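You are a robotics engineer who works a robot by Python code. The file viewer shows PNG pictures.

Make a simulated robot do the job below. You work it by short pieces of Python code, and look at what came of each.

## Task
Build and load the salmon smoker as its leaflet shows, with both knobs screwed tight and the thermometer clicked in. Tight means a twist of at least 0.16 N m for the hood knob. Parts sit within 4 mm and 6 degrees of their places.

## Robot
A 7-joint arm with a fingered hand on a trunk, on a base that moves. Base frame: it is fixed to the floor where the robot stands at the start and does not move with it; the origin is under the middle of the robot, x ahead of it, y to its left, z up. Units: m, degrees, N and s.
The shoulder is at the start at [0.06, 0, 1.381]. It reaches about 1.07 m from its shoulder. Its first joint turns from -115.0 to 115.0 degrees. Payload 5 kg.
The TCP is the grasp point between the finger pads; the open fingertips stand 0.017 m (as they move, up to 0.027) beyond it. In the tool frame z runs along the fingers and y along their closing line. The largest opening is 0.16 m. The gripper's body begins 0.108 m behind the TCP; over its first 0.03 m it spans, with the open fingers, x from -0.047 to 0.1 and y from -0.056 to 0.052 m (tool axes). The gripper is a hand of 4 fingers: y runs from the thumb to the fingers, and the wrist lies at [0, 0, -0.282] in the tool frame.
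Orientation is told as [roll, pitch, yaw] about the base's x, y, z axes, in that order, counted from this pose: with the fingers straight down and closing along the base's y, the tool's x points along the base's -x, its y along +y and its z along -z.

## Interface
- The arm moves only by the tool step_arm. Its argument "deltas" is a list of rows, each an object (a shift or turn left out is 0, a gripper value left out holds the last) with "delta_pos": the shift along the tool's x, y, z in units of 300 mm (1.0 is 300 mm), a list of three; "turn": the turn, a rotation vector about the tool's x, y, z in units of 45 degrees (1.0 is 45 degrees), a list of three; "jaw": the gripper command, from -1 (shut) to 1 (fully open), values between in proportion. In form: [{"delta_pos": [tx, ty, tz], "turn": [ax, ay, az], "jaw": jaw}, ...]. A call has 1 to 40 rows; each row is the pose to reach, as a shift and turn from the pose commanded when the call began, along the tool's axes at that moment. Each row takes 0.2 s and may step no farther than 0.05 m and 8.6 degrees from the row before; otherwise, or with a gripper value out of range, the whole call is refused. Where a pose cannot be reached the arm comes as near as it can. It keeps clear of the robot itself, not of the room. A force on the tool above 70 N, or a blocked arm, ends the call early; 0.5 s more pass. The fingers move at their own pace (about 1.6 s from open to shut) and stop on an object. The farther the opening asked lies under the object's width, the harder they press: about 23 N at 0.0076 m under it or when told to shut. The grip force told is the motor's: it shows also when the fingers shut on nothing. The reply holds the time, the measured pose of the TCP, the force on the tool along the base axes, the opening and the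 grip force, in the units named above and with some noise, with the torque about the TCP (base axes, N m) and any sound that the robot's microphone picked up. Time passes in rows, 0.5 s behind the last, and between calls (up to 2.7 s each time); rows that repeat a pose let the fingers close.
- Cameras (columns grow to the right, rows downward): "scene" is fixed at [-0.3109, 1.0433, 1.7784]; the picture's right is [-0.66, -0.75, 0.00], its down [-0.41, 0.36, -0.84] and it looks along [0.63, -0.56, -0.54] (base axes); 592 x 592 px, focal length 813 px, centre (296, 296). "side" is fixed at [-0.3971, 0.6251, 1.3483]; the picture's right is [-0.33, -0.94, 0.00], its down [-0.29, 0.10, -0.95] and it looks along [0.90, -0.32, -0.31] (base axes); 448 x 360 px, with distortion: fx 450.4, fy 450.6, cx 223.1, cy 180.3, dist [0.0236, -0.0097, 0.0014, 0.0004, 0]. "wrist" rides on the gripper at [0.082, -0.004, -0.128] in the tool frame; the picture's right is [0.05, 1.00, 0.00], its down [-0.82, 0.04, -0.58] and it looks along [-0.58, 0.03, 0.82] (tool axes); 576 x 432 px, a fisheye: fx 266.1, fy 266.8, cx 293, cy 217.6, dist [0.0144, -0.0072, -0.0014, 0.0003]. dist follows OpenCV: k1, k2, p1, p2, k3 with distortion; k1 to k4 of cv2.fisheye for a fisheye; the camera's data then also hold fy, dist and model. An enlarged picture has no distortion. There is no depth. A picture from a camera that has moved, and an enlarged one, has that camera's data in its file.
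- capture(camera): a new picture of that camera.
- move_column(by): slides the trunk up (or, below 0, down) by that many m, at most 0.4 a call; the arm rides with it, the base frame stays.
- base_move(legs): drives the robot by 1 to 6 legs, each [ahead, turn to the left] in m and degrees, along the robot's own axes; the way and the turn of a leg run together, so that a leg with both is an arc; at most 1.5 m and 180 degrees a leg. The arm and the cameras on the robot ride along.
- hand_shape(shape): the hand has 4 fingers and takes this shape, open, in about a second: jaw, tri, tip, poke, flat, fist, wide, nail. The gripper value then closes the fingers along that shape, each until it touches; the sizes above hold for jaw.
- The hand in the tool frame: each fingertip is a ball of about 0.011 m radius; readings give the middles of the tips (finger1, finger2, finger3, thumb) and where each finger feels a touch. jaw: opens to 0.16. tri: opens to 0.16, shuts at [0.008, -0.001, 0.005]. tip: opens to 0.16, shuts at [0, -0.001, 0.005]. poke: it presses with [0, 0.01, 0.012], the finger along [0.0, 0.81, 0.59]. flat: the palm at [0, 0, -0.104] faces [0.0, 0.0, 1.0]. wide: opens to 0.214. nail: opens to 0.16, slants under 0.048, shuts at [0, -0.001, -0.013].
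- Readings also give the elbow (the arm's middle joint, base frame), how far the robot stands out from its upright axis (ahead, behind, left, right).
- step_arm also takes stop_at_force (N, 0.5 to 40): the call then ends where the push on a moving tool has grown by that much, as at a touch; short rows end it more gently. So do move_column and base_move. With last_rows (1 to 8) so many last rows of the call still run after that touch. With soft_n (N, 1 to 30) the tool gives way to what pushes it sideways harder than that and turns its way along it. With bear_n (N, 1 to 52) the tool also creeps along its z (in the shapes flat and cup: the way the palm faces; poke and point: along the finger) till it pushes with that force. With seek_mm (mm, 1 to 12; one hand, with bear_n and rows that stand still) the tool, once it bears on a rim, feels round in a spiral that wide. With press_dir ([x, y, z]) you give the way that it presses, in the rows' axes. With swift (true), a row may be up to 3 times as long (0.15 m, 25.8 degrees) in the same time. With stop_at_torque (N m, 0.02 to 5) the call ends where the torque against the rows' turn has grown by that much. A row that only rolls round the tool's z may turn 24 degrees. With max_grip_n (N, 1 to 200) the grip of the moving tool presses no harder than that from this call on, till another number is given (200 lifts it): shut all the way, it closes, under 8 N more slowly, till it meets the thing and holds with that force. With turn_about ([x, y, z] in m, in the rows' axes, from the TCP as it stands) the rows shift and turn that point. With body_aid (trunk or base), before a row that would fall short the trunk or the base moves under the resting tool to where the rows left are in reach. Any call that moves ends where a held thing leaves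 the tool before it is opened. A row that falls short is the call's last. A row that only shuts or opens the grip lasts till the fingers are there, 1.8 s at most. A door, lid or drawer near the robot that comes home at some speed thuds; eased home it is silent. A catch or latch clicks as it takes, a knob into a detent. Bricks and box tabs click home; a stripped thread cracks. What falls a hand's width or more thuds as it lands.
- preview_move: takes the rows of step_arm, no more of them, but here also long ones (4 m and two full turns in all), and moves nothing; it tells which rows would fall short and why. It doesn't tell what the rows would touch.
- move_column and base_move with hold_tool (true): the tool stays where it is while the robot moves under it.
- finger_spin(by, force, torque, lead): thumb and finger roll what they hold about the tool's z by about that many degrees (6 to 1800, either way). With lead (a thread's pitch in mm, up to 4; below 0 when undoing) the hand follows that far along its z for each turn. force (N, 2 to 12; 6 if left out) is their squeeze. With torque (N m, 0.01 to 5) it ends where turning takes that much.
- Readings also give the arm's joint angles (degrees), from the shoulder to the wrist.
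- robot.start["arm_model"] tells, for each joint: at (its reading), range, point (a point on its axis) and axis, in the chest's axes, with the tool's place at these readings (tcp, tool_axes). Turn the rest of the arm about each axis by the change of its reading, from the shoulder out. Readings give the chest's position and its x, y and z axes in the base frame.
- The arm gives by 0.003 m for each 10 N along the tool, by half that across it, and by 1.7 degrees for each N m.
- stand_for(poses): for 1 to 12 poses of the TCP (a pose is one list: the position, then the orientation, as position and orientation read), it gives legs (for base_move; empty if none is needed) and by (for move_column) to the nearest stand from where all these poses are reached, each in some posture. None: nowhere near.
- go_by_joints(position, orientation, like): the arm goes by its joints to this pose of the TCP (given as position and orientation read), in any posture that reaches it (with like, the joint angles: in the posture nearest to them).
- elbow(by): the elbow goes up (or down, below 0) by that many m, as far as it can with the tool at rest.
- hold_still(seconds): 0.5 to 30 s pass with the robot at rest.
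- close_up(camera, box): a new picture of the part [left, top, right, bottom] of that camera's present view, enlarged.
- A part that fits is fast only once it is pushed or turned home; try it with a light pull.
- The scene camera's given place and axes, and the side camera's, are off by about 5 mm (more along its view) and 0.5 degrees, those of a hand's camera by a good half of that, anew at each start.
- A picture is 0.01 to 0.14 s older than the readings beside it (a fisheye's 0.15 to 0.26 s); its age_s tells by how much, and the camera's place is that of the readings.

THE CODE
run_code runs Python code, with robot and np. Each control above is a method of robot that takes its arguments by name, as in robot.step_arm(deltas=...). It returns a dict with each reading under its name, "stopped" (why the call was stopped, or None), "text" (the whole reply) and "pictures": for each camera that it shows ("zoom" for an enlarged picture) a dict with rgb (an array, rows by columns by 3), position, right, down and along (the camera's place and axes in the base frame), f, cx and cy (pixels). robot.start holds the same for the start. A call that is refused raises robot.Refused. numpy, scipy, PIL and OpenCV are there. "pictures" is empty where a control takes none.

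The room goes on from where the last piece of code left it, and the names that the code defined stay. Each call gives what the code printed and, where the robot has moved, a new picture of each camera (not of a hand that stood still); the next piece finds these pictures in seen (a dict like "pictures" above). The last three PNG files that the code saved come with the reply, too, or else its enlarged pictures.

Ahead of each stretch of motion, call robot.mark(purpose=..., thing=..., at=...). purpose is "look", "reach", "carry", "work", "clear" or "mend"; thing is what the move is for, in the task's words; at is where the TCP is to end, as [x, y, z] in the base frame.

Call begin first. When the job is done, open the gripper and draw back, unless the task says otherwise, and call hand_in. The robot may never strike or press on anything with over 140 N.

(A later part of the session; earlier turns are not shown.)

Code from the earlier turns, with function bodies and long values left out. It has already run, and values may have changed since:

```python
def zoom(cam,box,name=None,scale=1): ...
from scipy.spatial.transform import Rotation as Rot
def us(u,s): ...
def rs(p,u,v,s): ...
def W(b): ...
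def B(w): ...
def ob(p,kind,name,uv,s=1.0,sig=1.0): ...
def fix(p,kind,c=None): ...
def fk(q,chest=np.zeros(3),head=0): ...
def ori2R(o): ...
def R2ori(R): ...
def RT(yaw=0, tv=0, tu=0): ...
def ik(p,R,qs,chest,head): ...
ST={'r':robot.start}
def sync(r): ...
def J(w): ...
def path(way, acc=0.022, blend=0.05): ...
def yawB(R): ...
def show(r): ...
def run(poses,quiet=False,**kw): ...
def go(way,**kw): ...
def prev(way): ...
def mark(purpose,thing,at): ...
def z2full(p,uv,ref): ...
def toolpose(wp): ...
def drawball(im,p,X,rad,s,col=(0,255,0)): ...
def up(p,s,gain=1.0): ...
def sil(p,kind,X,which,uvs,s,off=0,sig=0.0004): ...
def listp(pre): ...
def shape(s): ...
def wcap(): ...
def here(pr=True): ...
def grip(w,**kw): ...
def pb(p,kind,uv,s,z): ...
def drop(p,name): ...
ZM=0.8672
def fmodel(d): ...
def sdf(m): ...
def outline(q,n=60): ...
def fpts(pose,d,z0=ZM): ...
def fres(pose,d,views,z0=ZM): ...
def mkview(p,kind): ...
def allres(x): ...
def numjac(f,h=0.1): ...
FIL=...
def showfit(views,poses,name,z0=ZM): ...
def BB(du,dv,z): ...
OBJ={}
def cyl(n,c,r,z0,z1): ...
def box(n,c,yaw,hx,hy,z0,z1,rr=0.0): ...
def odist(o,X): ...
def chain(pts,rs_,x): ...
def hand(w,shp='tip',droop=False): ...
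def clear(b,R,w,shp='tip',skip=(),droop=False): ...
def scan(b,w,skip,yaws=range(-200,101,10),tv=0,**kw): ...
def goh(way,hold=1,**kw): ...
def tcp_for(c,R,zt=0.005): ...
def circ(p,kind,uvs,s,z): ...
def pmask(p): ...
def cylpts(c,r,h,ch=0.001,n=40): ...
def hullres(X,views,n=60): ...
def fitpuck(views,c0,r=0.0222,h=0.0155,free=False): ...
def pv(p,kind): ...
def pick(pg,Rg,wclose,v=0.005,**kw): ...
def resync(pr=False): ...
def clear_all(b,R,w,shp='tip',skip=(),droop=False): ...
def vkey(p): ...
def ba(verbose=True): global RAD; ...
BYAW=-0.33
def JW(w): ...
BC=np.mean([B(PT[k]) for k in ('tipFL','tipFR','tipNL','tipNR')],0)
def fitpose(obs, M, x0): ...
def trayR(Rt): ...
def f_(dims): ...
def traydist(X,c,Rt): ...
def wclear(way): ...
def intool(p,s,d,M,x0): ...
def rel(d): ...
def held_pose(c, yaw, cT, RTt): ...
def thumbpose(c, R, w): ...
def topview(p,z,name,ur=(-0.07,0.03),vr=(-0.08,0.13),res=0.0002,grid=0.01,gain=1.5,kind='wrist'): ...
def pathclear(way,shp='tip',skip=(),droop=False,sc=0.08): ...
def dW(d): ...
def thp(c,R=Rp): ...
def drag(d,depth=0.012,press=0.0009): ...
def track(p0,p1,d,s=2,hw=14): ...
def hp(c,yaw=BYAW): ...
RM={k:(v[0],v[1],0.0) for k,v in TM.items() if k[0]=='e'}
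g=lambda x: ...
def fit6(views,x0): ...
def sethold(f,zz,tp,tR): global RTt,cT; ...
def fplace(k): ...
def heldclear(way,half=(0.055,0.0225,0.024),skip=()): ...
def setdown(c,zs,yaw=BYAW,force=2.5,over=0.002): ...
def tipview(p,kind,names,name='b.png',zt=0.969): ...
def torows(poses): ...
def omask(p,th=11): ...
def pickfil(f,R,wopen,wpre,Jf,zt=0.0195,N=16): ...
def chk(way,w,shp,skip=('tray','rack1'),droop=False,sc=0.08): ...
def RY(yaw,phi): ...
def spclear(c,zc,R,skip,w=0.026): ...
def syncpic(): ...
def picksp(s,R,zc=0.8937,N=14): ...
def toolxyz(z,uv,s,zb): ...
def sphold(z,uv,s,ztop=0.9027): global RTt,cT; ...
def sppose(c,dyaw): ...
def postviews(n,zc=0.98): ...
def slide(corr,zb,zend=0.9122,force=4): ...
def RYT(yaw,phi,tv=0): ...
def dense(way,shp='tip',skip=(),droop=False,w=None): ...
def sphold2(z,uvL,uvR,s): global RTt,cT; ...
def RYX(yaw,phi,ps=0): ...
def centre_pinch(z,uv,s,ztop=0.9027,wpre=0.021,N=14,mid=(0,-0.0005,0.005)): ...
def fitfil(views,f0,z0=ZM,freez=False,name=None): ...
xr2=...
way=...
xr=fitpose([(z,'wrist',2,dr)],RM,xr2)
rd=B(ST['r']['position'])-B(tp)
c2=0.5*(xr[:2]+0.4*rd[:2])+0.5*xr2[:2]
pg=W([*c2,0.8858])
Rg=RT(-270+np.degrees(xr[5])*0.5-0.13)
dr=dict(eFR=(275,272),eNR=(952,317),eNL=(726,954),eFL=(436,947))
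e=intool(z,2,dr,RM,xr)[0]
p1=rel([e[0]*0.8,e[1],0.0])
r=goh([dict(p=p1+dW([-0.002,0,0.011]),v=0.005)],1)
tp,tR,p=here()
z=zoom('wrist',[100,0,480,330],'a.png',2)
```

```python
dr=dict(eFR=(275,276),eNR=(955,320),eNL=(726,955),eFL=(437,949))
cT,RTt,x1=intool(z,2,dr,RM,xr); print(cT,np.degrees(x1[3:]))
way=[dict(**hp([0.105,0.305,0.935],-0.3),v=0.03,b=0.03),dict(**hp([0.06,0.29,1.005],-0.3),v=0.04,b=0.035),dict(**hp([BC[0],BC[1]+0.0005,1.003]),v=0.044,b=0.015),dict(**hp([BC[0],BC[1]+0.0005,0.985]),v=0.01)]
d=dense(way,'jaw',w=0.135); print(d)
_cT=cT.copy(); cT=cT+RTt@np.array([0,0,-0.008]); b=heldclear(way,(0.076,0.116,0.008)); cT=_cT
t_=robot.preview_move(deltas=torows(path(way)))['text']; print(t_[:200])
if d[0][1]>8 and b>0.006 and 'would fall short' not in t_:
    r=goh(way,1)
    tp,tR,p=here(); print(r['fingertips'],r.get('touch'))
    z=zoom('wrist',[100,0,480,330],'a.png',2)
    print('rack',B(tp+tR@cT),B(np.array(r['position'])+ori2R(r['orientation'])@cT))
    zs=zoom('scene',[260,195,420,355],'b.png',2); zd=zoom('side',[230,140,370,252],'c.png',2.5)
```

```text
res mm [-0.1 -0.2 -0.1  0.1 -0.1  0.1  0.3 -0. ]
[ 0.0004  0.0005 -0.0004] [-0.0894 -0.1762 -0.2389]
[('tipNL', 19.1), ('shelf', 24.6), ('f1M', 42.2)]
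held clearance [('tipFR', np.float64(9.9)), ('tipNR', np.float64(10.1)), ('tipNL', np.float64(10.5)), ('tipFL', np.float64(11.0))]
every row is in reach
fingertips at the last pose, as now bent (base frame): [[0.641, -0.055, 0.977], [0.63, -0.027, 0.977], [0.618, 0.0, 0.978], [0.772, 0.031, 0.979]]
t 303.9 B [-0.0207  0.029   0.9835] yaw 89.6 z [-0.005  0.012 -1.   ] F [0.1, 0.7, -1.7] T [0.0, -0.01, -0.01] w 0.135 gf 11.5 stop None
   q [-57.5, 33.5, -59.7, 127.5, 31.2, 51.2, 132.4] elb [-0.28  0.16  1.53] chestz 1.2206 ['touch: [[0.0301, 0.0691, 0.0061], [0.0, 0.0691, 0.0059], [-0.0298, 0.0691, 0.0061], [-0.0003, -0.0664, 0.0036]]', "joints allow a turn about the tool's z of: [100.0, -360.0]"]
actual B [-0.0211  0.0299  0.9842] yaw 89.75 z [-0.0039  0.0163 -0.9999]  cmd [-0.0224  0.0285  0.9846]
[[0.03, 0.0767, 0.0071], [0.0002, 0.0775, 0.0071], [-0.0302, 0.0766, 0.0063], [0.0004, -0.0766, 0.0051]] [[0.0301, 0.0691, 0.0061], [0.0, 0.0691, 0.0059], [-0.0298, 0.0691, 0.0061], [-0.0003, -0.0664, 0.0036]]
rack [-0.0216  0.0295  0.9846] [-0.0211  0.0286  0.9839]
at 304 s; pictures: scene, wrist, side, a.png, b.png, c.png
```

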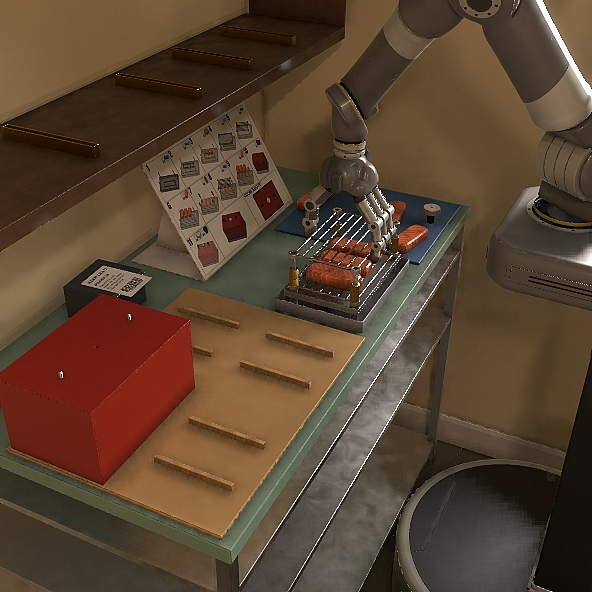

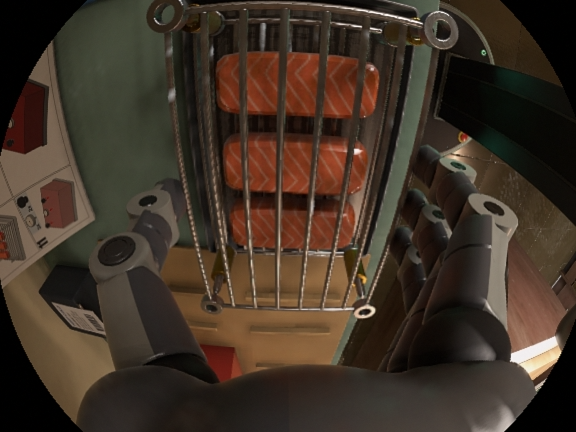

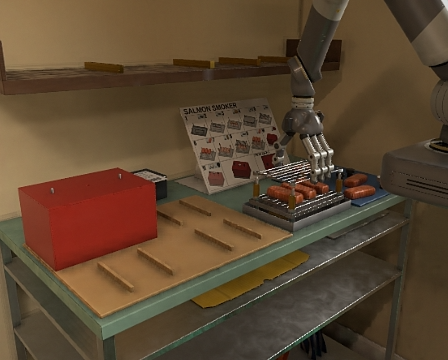

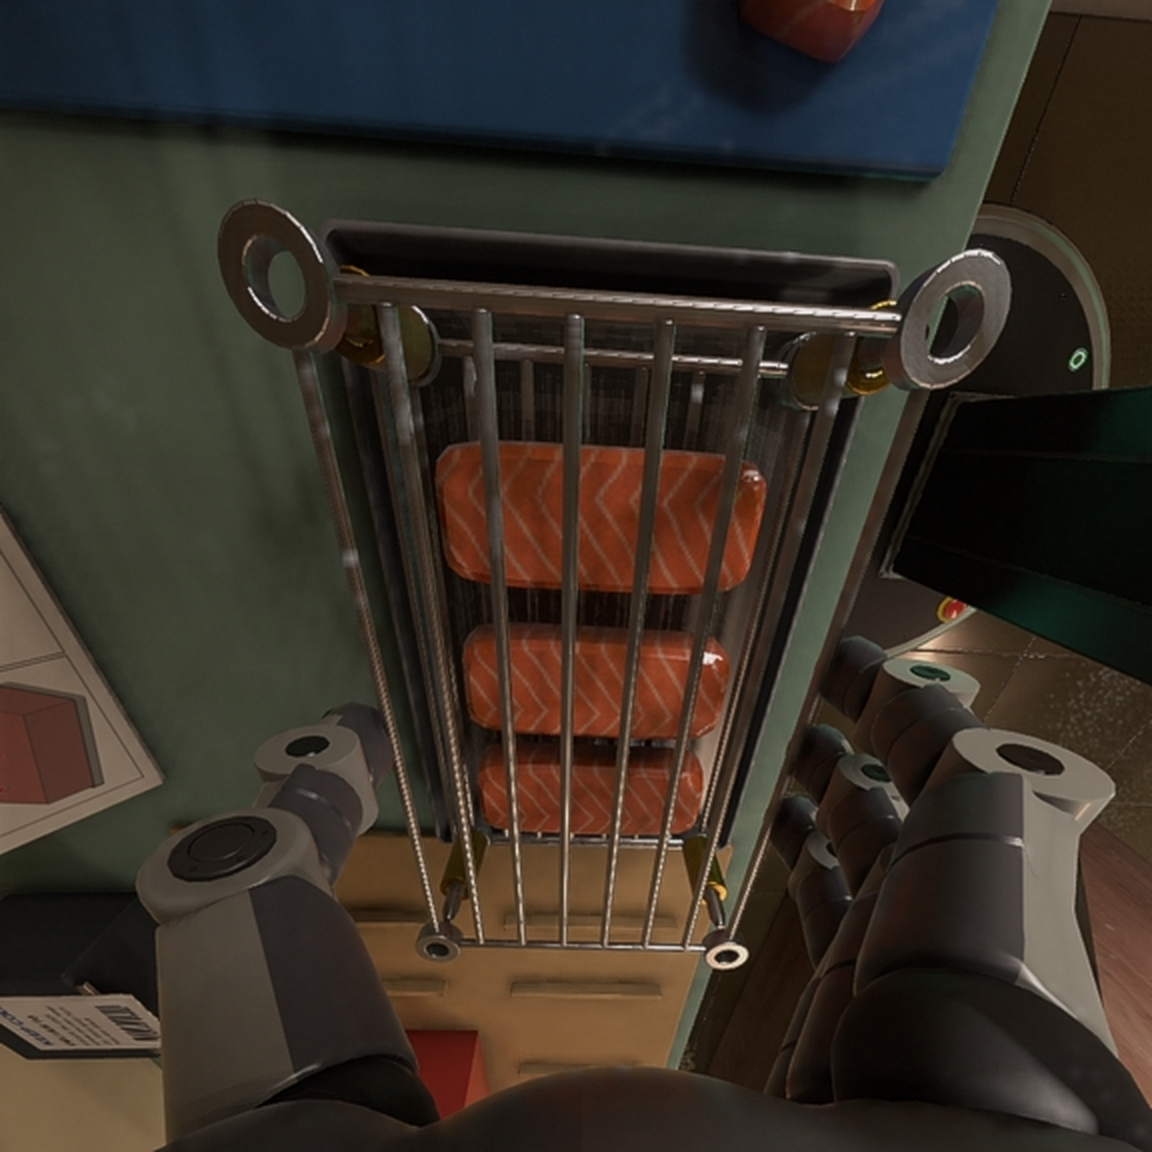

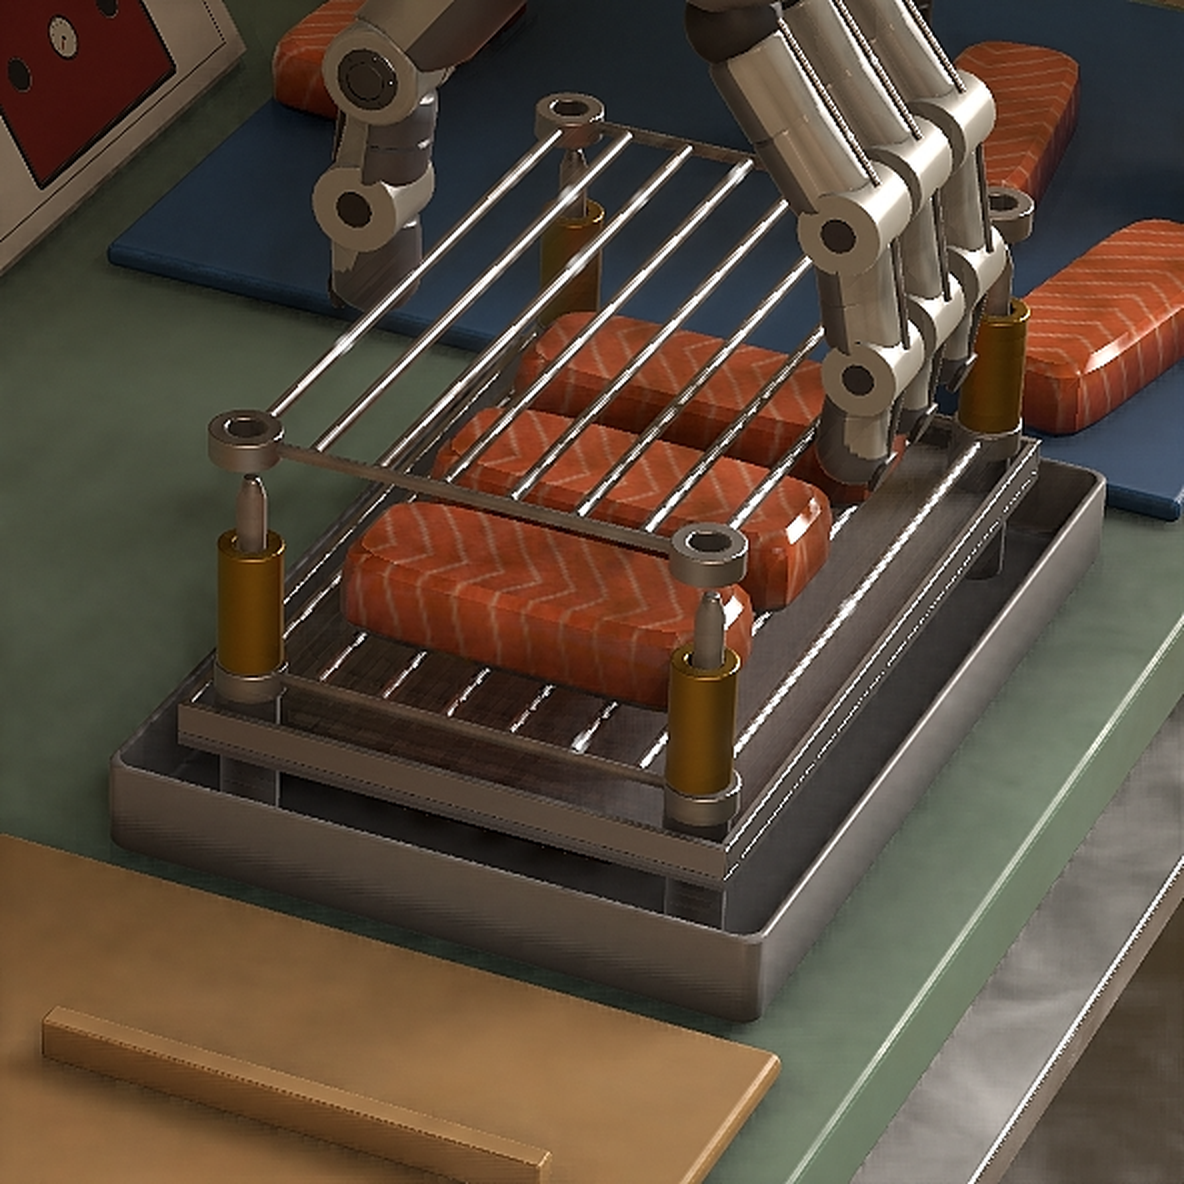

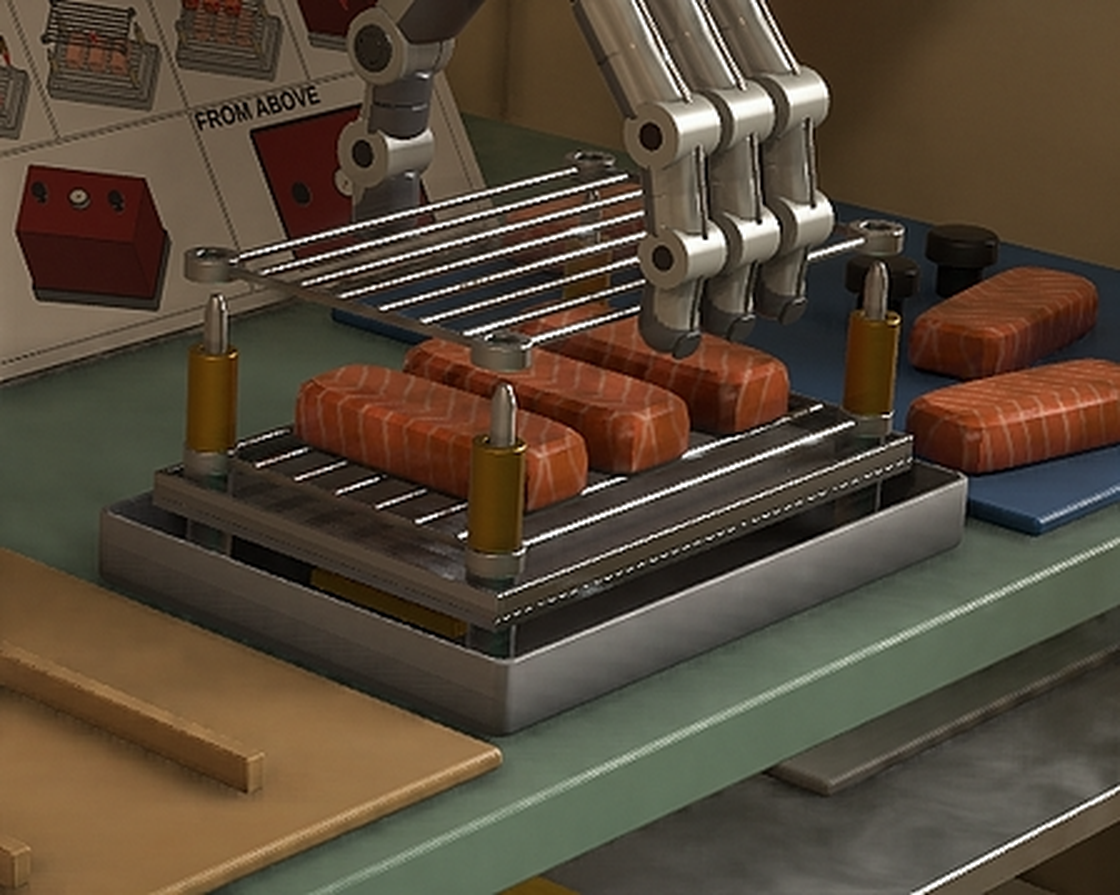

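```python
p0=ST['p']+dW([-0.0017,-0.0007,0]); Rl=Rot.from_rotvec(dW([np.radians(-0.5),0,0])).as_matrix()@ST['R']
r=go([dict(p=p0+dW([0,0,-0.003]),R=Rl,v=0.003,b=0),dict(p=p0+dW([0,0,-0.022]),v=0.004,b=0),dict(p=p0+dW([0,0,-0.0285]),v=0.002)],stop_at_force=4)
tp,tR,p=here(); print(r['fingertips'],r.get('touch')); print('rack',B(tp+tR@cT))
zs=zoom('scene',[260,195,420,355],'b.png',2)
```

```text
t 306.7 B [-0.0229  0.0297  0.9575] yaw 89.7 z [ 0.     0.007 -1.   ] F [-0.7, 0.0, -2.2] T [-0.02, -0.11, -0.02] w 0.1317 gf 11.2 stop stopped in row 10: the force on the tool changed by as much as was asked; the commanded pose now lies on the row's line, as far along as the tool got
   q [-55.1, 36.1, -56.1, 128.3, 36.5, 47.5, 130.4] elb [-0.26  0.17  1.52] chestz 1.2206 ['touch: [[0.0301, 0.0697, 0.0045], [-0.0008, 0.069, 0.0055], [-0.0298, 0.0695, 0.0044], [-0.0001, -0.0675, 0.0032]]', "joints allow a turn about the tool's z of: [100.0, -360.0]", "stopped in row 10: the force on the tool changed by as much as was asked; the commanded pose now lies on the row's line, as far along as the tool got"]
actual B [-0.022   0.0286  0.9566] yaw 89.87 z [ 0.0001  0.007  -1.    ]  cmd [-0.0229  0.0297  0.9575]
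[[0.03, 0.0762, 0.0066], [0.0001, 0.0755, 0.0071], [-0.03, 0.0767, 0.0069], [0.0005, -0.076, 0.0055]] [[0.0301, 0.0697, 0.0045], [-0.0008, 0.069, 0.0055], [-0.0298, 0.0695, 0.0044], [-0.0001, -0.0675, 0.0032]]
rack [-0.0224  0.0282  0.957 ]
at 307 s; pictures: scene, wrist, side, b.png
```

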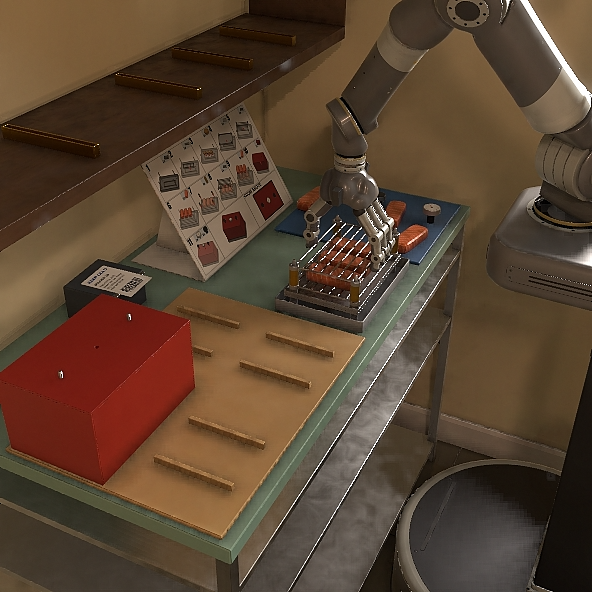

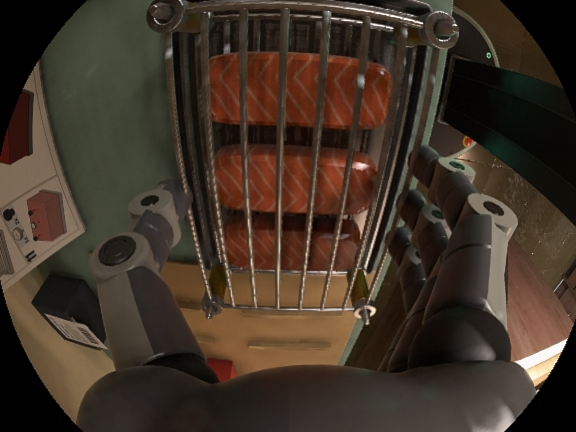

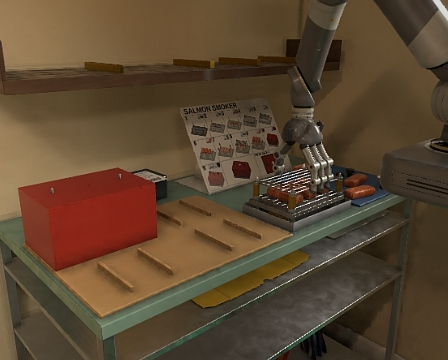

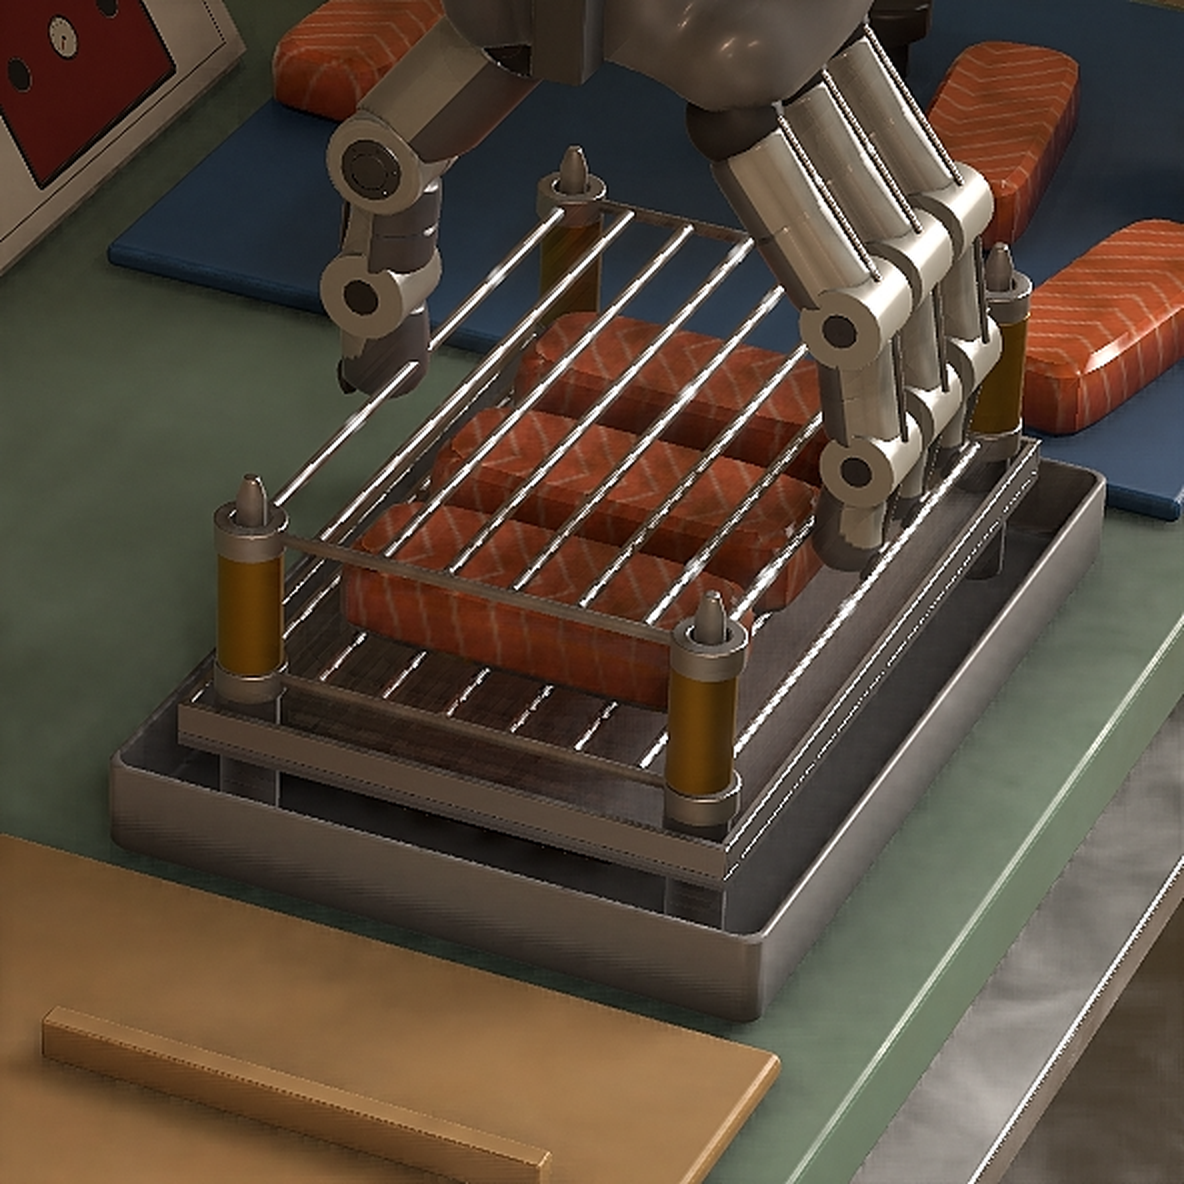

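```python
box('rack2',BC,BYAW,0.0675,0.108,0.951,0.9545); ZR2=0.9547
mark('clear','rack',ST['p']+dW([0,0,0.05]))
r=run([(ST['p']+dW([0,0,0.0003]),ST['R'],J(0.146))]*2,quiet=True); print(r.get('touch'))
resync()
f=FIL['B']; yB=f[2]-180
way=[dict(p=ST['p']+dW([0,0,0.052]),v=0.03,b=0.02),dict(p=W([f[0]+0.005,f[1]+0.005,1.005]),R=RT(yB+2),jaw=J(0.07),b=0.03),dict(p=W([f[0],f[1],0.925]),R=RT(yB),jaw=J(0.057),v=0.025)]
d=dense(way,'jaw',skip=('rack2',)); print(d,clear_all([f[0],f[1],ZM+0.0195],RT(yB),0.055,'jaw',skip=('B',)))
t_=robot.preview_move(deltas=torows(path(way)))['text']; print(t_[:200])
if d[0][1]>8 and 'would fall short' not in t_:
    mark('reach','fillet',W([f[0],f[1],ZM+0.02]))
    r=goh(way,1)
    tp,tR,p=here()
    z=zoom('wrist',[170,60,420,310],'c.png',1.5)
    fB=fitfil([mkview(z,'wrist')],FIL['B'],name='a.png')
    zs=zoom('scene',[260,195,420,355],'b.png',2)
```

```text
None
[('B', 24.7), ('tipFR', 25.0), ('tipNR', 27.3), ('f1M', 32.2)] [('C', np.float64(25.8)), ('wR', np.float64(51.0)), ('wN', np.float64(51.2))]
every row is in reach
fingertips at the last pose, as now bent (base frame): [[0.657, -0.285, 0.921], [0.652, -0.256, 0.92], [0.647, -0.226, 0.92], [0.817, -0.226, 0.922]]
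t 311.0 B [-0.0861 -0.2083  0.929 ] yaw 77.3 z [-0.006 -0.004 -1.   ] F [-0.2, -0.6, 0.1] T [-0.02, -0.01, -0.01] w 0.0572 gf 0.0 stop None
   q [-18.2, 38.8, -52.7, 130.0, 42.8, 43.6, 104.8] elb [-0.17  0.04  1.51] chestz 1.2206 ["joints allow a turn about the tool's z of: [120.0, -360.0]"]
actual B [-0.084  -0.2072  0.9285] yaw 77.49 z [-0.0037 -0.0018 -1.    ]  cmd [-0.0837 -0.2069  0.925 ]
fillet [  -0.0823   -0.2057 -101.9754] z0 0.8672 med 0.25
at 311 s; pictures: scene, wrist, side, c.png, a.png, b.png
```

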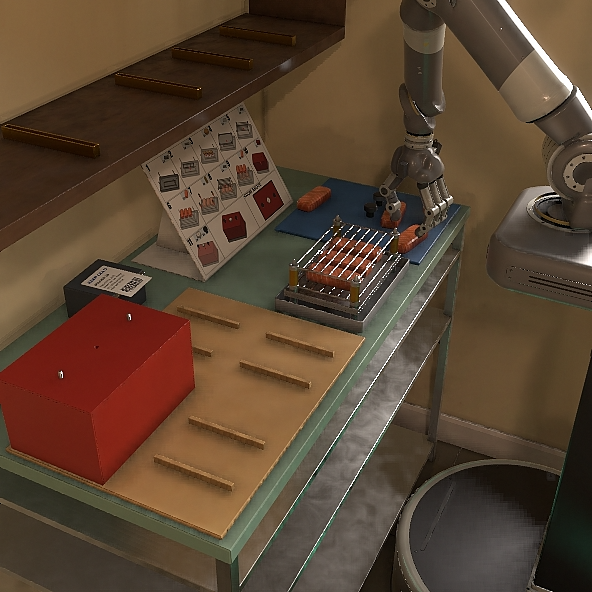

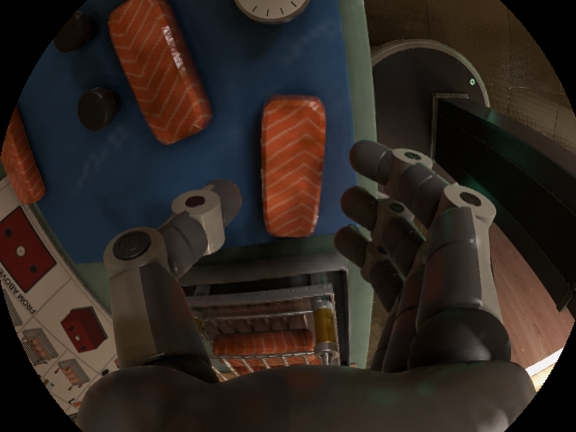

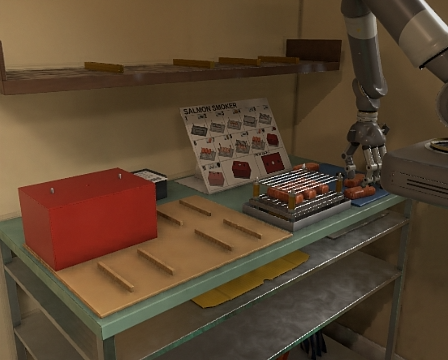

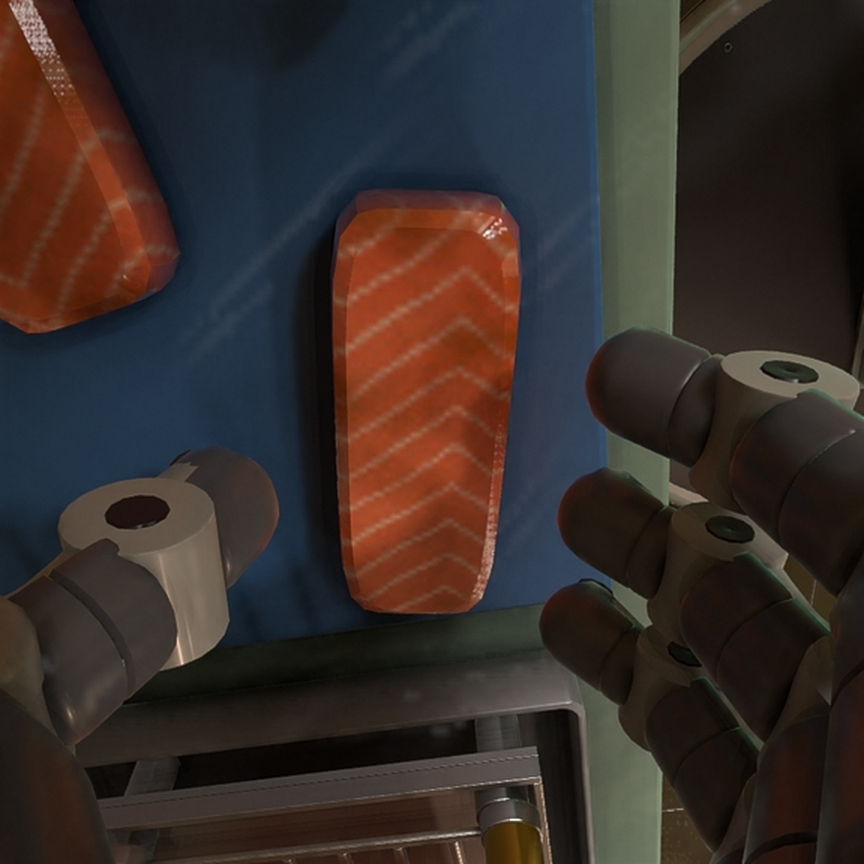

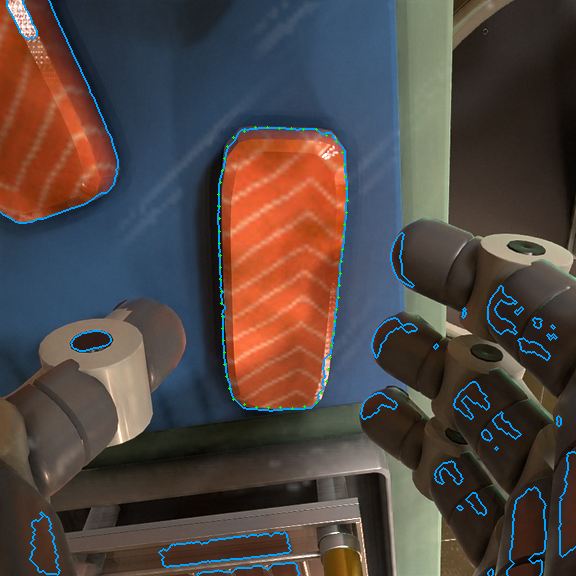

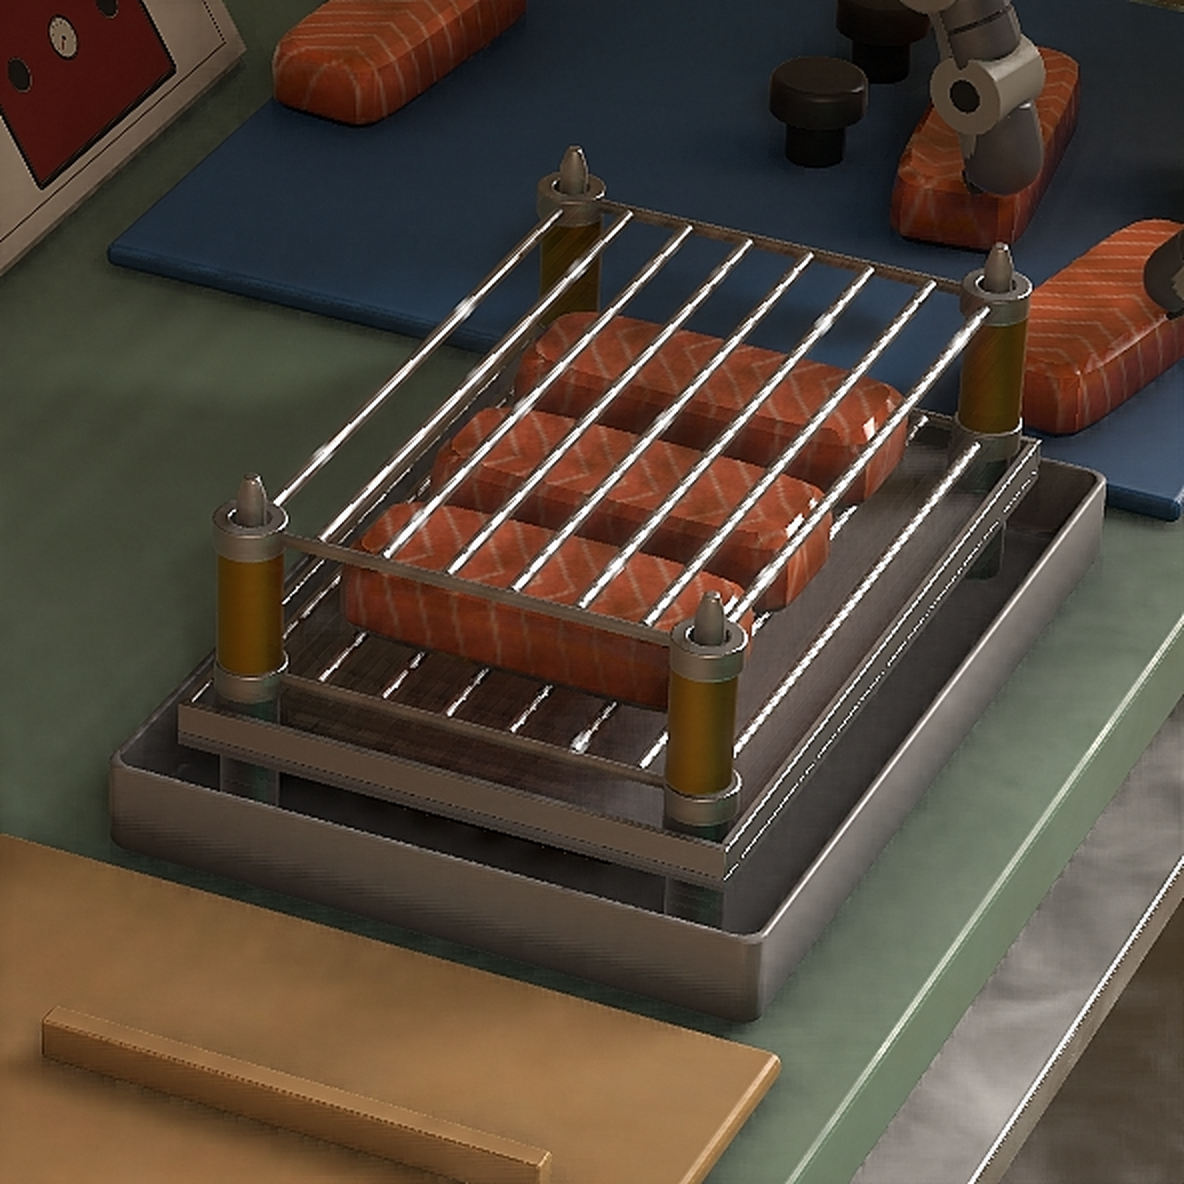

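```python
rd=B(ST['r']['position'])-B(tp); fB[:2]+=0.4*rd[:2]
r=pickfil(fB,RT(fB[2]-180),0.054,0.047,J)
tp,tR,p=here()
z=zoom('wrist',[170,60,420,310],'c.png',1.5)
f,zz=fitfil([mkview(z,'wrist')],fB,ZM,freez=True); f=fitfil([mkview(z,'wrist')],fB,0.5*(zz+ZM)); sethold(f,0.5*(zz+ZM),tp,tR)
```

```text
t 313.8 B [-0.0821 -0.2062  0.8862] yaw 77.8 z [ 0.  0. -1.] F [-0.3, -0.3, 1.5] T [-0.03, 0.04, 0.0] w 0.0548 gf 0.0 stop stopped in row 8: the force on the tool changed by as much as was asked; the commanded pose now lies on the row's line, as far along as the tool got
   q [-12.5, 42.7, -45.3, 129.4, 51.1, 38.6, 100.2] elb [-0.15  0.02  1.49] chestz 1.2203 ['touch: [[0.0303, 0.0365, 0.0188], [-0.0016, 0.0367, 0.0187], -, -]', "joints allow a turn about the tool's z of: [90.0, -360.0]", "stopped in row 8: the force on the tool changed by as much as was asked; the commanded pose now lies on the row's line, as far along as the tool got"]
actual B [-0.0831 -0.2056  0.8858] yaw 77.93 z [-0.0002  0.0019 -1.    ]  cmd [-0.0821 -0.2062  0.8862]
[[0.0303, 0.0365, 0.0188], [-0.0016, 0.0367, 0.0187], None, None]
t 314.9 B [-0.0825 -0.2061  0.8863] yaw 77.8 z [ 0.  0. -1.] F [-0.7, 0.0, 0.5] T [0.01, 0.03, -0.01] w 0.0429 gf 16.0 stop None
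   q [-12.4, 42.6, -45.2, 129.5, 51.2, 38.6, 100.1] elb [-0.15  0.02  1.49] chestz 1.2204 ['mean force: [-0.13, -0.11, 1.17]', 'touch: [[0.0302, 0.0239, 0.0061], [-0.0001, 0.0231, 0.0052], [-0.0307, 0.0222, 0.0062], [-0.0003, -0.0207, 0.0038]]', "joints allow a turn about the tool's z of: [90.0, -360.0]"]
[[0.0299, 0.0309, 0.0066], [-0.0003, 0.0308, 0.0061], [-0.0302, 0.0327, 0.0066], [-0.0003, -0.0305, 0.0026]] [[0.0302, 0.0239, 0.0061], [-0.0001, 0.0231, 0.0052], [-0.0307, 0.0222, 0.0062], [-0.0003, -0.0207, 0.0038]]
actual B [-0.0834 -0.2056  0.8859] yaw 77.92 z [ 0.001   0.0024 -1.    ]  cmd [-0.0831 -0.2062  0.8862]
fillet [  -0.0845   -0.2058 -101.6292] z0 0.8681 med 0.35
fillet [  -0.0845   -0.2056 -101.6154] z0 0.8676 med 0.31
in tool [0.0003 0.001  0.0182]
at 315 s; pictures: scene, wrist, side, c.png
```

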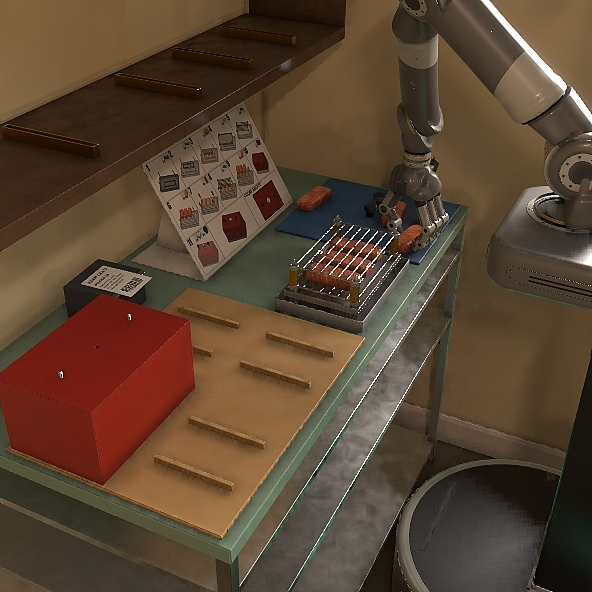

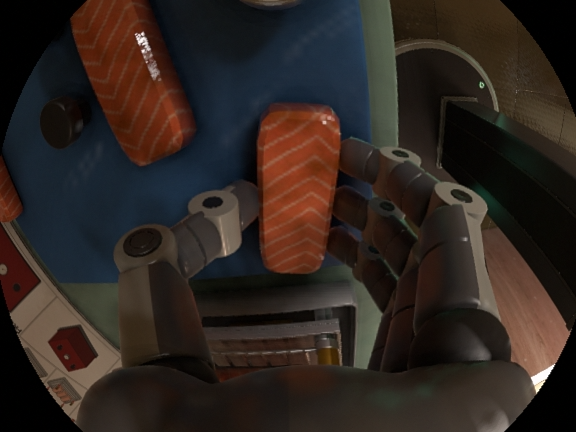

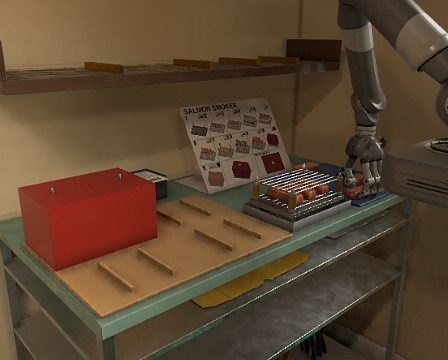

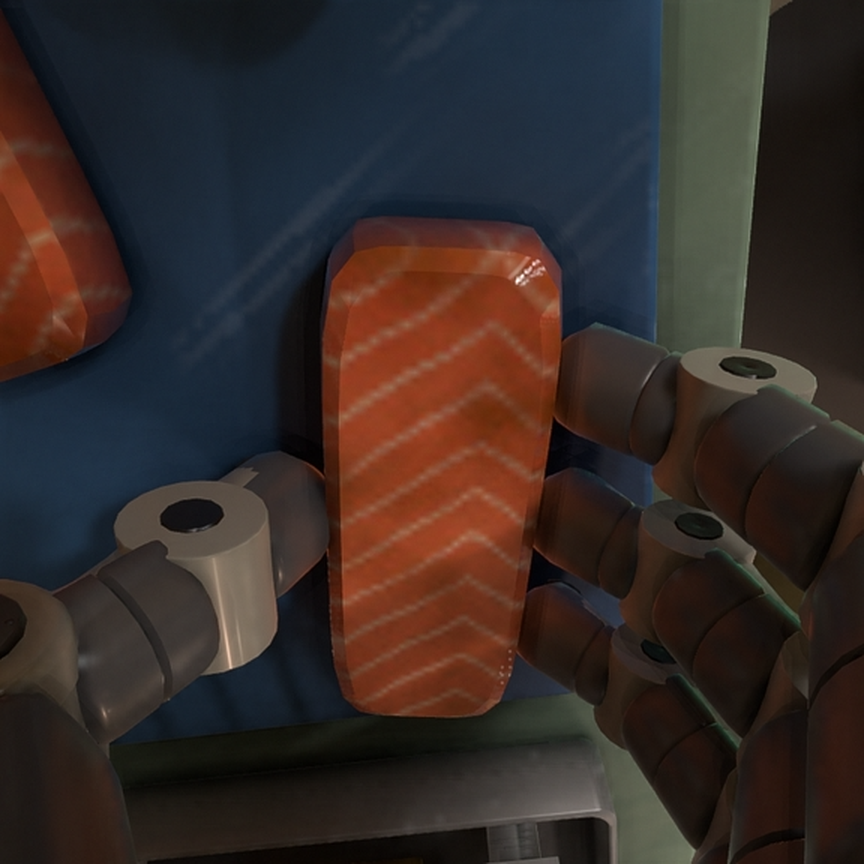

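```python
del OBJ['B']
c=fplace(1)
way=[dict(**hp([f[0]+0.003,f[1],0.93],f[2]+5),v=0.03,b=0.03),dict(**hp([-0.06,-0.165,0.997],-60),v=0.04,b=0.04),dict(**hp([c[0],c[1]-0.015,0.995]),b=0.025),dict(**hp([*c,ZR2+0.012]),v=0.02)]
d=dense(way,'jaw',w=0.043); print(d); b=heldclear(way)
t_=robot.preview_move(deltas=torows(path(way)))['text']; print(t_[:200])
def tipoff(z,names):
    tipview(z,'wrist',names)
if d[0][1]>8 and b>0.008 and 'would fall short' not in t_:
    mark('carry','fillet',hp([*c,ZR2])['p'])
    r=goh(way,1); print(r.get('touch'))
    tp,tR,p=here()
    z=zoom('wrist',[130,60,450,320],'c.png',1.5)
    print('target',c,'pred',B(tp+tR@cT),B(np.array(r['position'])+ori2R(r['orientation'])@cT))
    tipview(z,'wrist',['FL','NL'])
```

```text
[('rack2', 13.8), ('tipNR', 29.2), ('C', 31.8), ('sNR', 70.7)]
held clearance [('rack2', np.float64(12.2)), ('tipNL', np.float64(20.9)), ('tipFL', np.float64(21.7)), ('sNL', np.float64(24.2))]
every row is in reach
fingertips at the last pose, as now bent (base frame): [[0.713, 0.039, 0.979], [0.686, 0.028, 0.979], [0.658, 0.015, 0.979], [0.662, 0.085, 0.982]]
t 319.1 B [-0.0258  0.0897  0.9853] yaw 179.3 z [-0.004 -0.002 -1.   ] F [0.1, 0.4, -1.2] T [0.0, 0.02, -0.02] w 0.0424 gf 16.3 stop None
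   q [-45.7, 23.3, -34.5, 126.5, 11.4, 42.1, 73.6] elb [-0.29  0.1   1.56] chestz 1.2204 ['touch: [[0.0304, 0.0231, 0.0056], [0.0002, 0.0231, 0.0059], [-0.0296, 0.0228, 0.0058], [0.0002, -0.0204, 0.0028]]', "joints allow a turn about the tool's z of: [180.0, -300.0]"]
[[0.0304, 0.0231, 0.0056], [0.0002, 0.0231, 0.0059], [-0.0296, 0.0228, 0.0058], [0.0002, -0.0204, 0.0028]]
actual B [-0.0258  0.0886  0.9855] yaw 179.33 z [-0.0061  0.0015 -1.    ]  cmd [-0.0228  0.0892  0.9849]
target [-0.0225  0.0882] pred [-0.0256  0.0877  0.9672] [-0.0256  0.0887  0.9671]
at 319 s; pictures: scene, wrist, side, c.png, b.png
```

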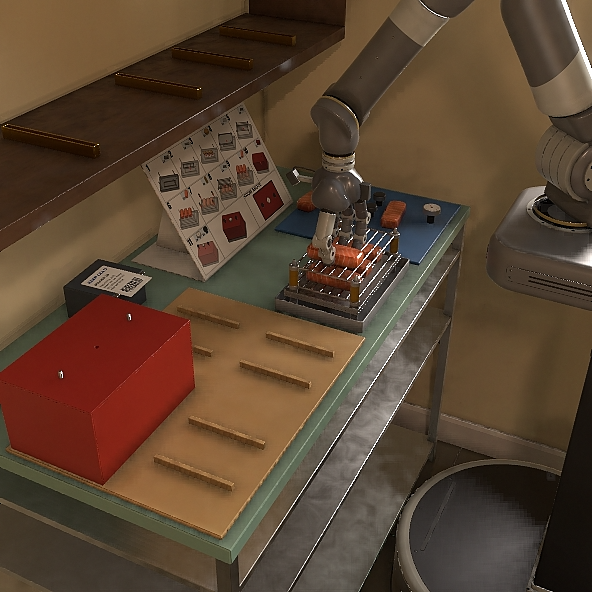

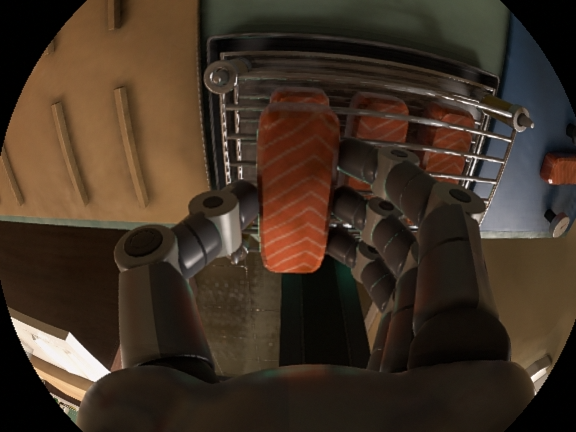

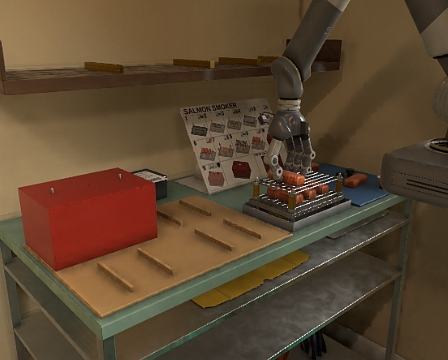

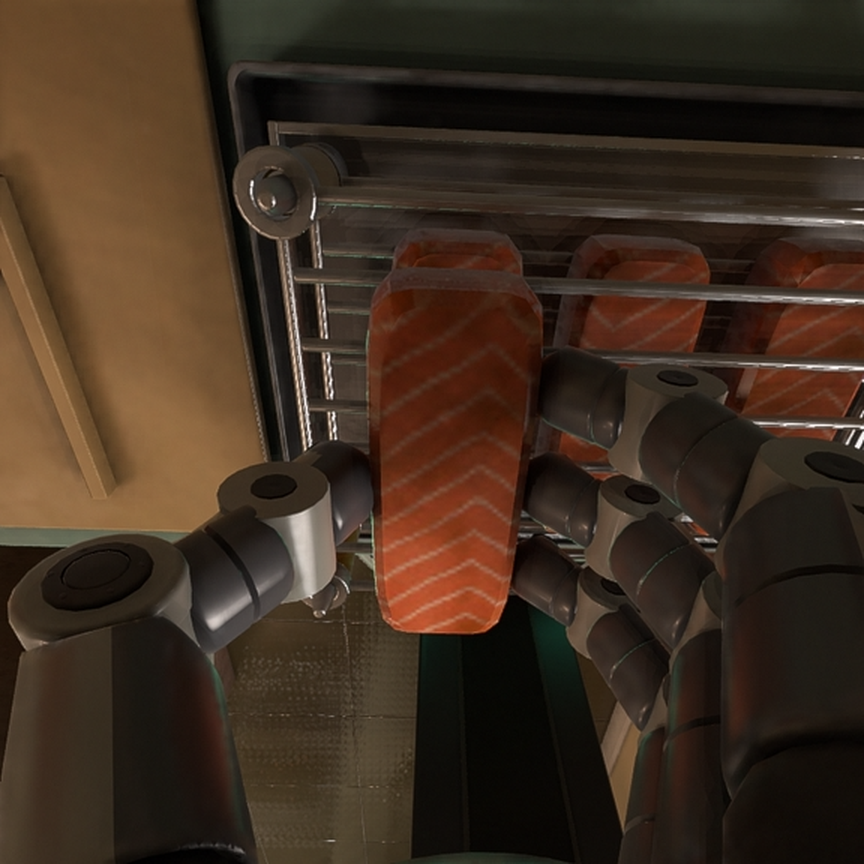

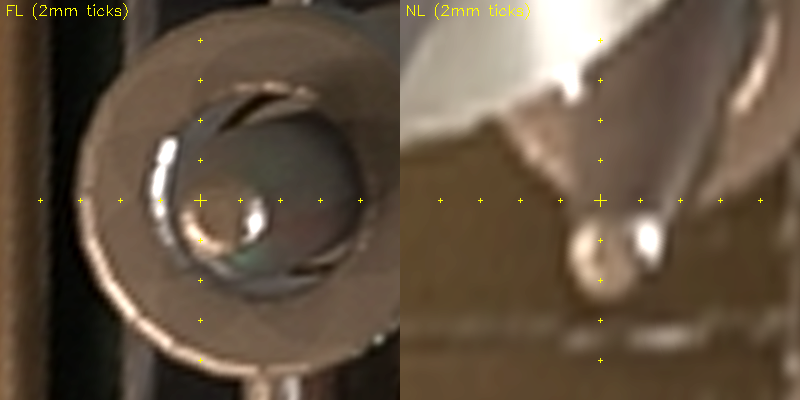

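```python
r=setdown(c+[-0.0003,-0.0005],ZR2)
z=zoom('wrist',[130,60,450,320],'c.png',1.5); tp,tR=toolpose(z); print(B(tp+tR@cT),B(np.array(r['position'])+ori2R(r['orientation'])@cT),c)
tipview(z,'wrist',['FL','NL'])
```

```text
t 320.6 B [-0.021   0.0889  0.9746] yaw 179.3 z [-0.002 -0.002 -1.   ] F [-0.7, 0.2, 0.8] T [-0.02, -0.05, 0.01] w 0.0424 gf 15.7 stop stopped in row 5: the force on the tool changed by as much as was asked; the commanded pose now lies on the row's line, as far along as the tool got
   q [-44.5, 24.9, -33.5, 126.2, 13.2, 40.8, 72.6] elb [-0.28  0.1   1.56] chestz 1.2204 ['touch: [[0.03, 0.0233, 0.0056], [0.0005, 0.0234, 0.0056], [-0.0301, 0.0231, 0.006], [0.0, -0.0213, 0.0034]]', "joints allow a turn about the tool's z of: [180.0, -300.0]", "stopped in row 5: the force on the tool changed by as much as was asked; the commanded pose now lies on the row's line, as far along as the tool got"]
held at [-0.0223  0.0888  0.956 ] [[0.03, 0.0233, 0.0056], [0.0005, 0.0234, 0.0056], [-0.0301, 0.0231, 0.006], [0.0, -0.0213, 0.0034]]
[-0.0223  0.0888  0.956 ] [-0.0207  0.0878  0.9564] [-0.0225  0.0882]
at 321 s; pictures: scene, wrist, side, c.png, b.png
```

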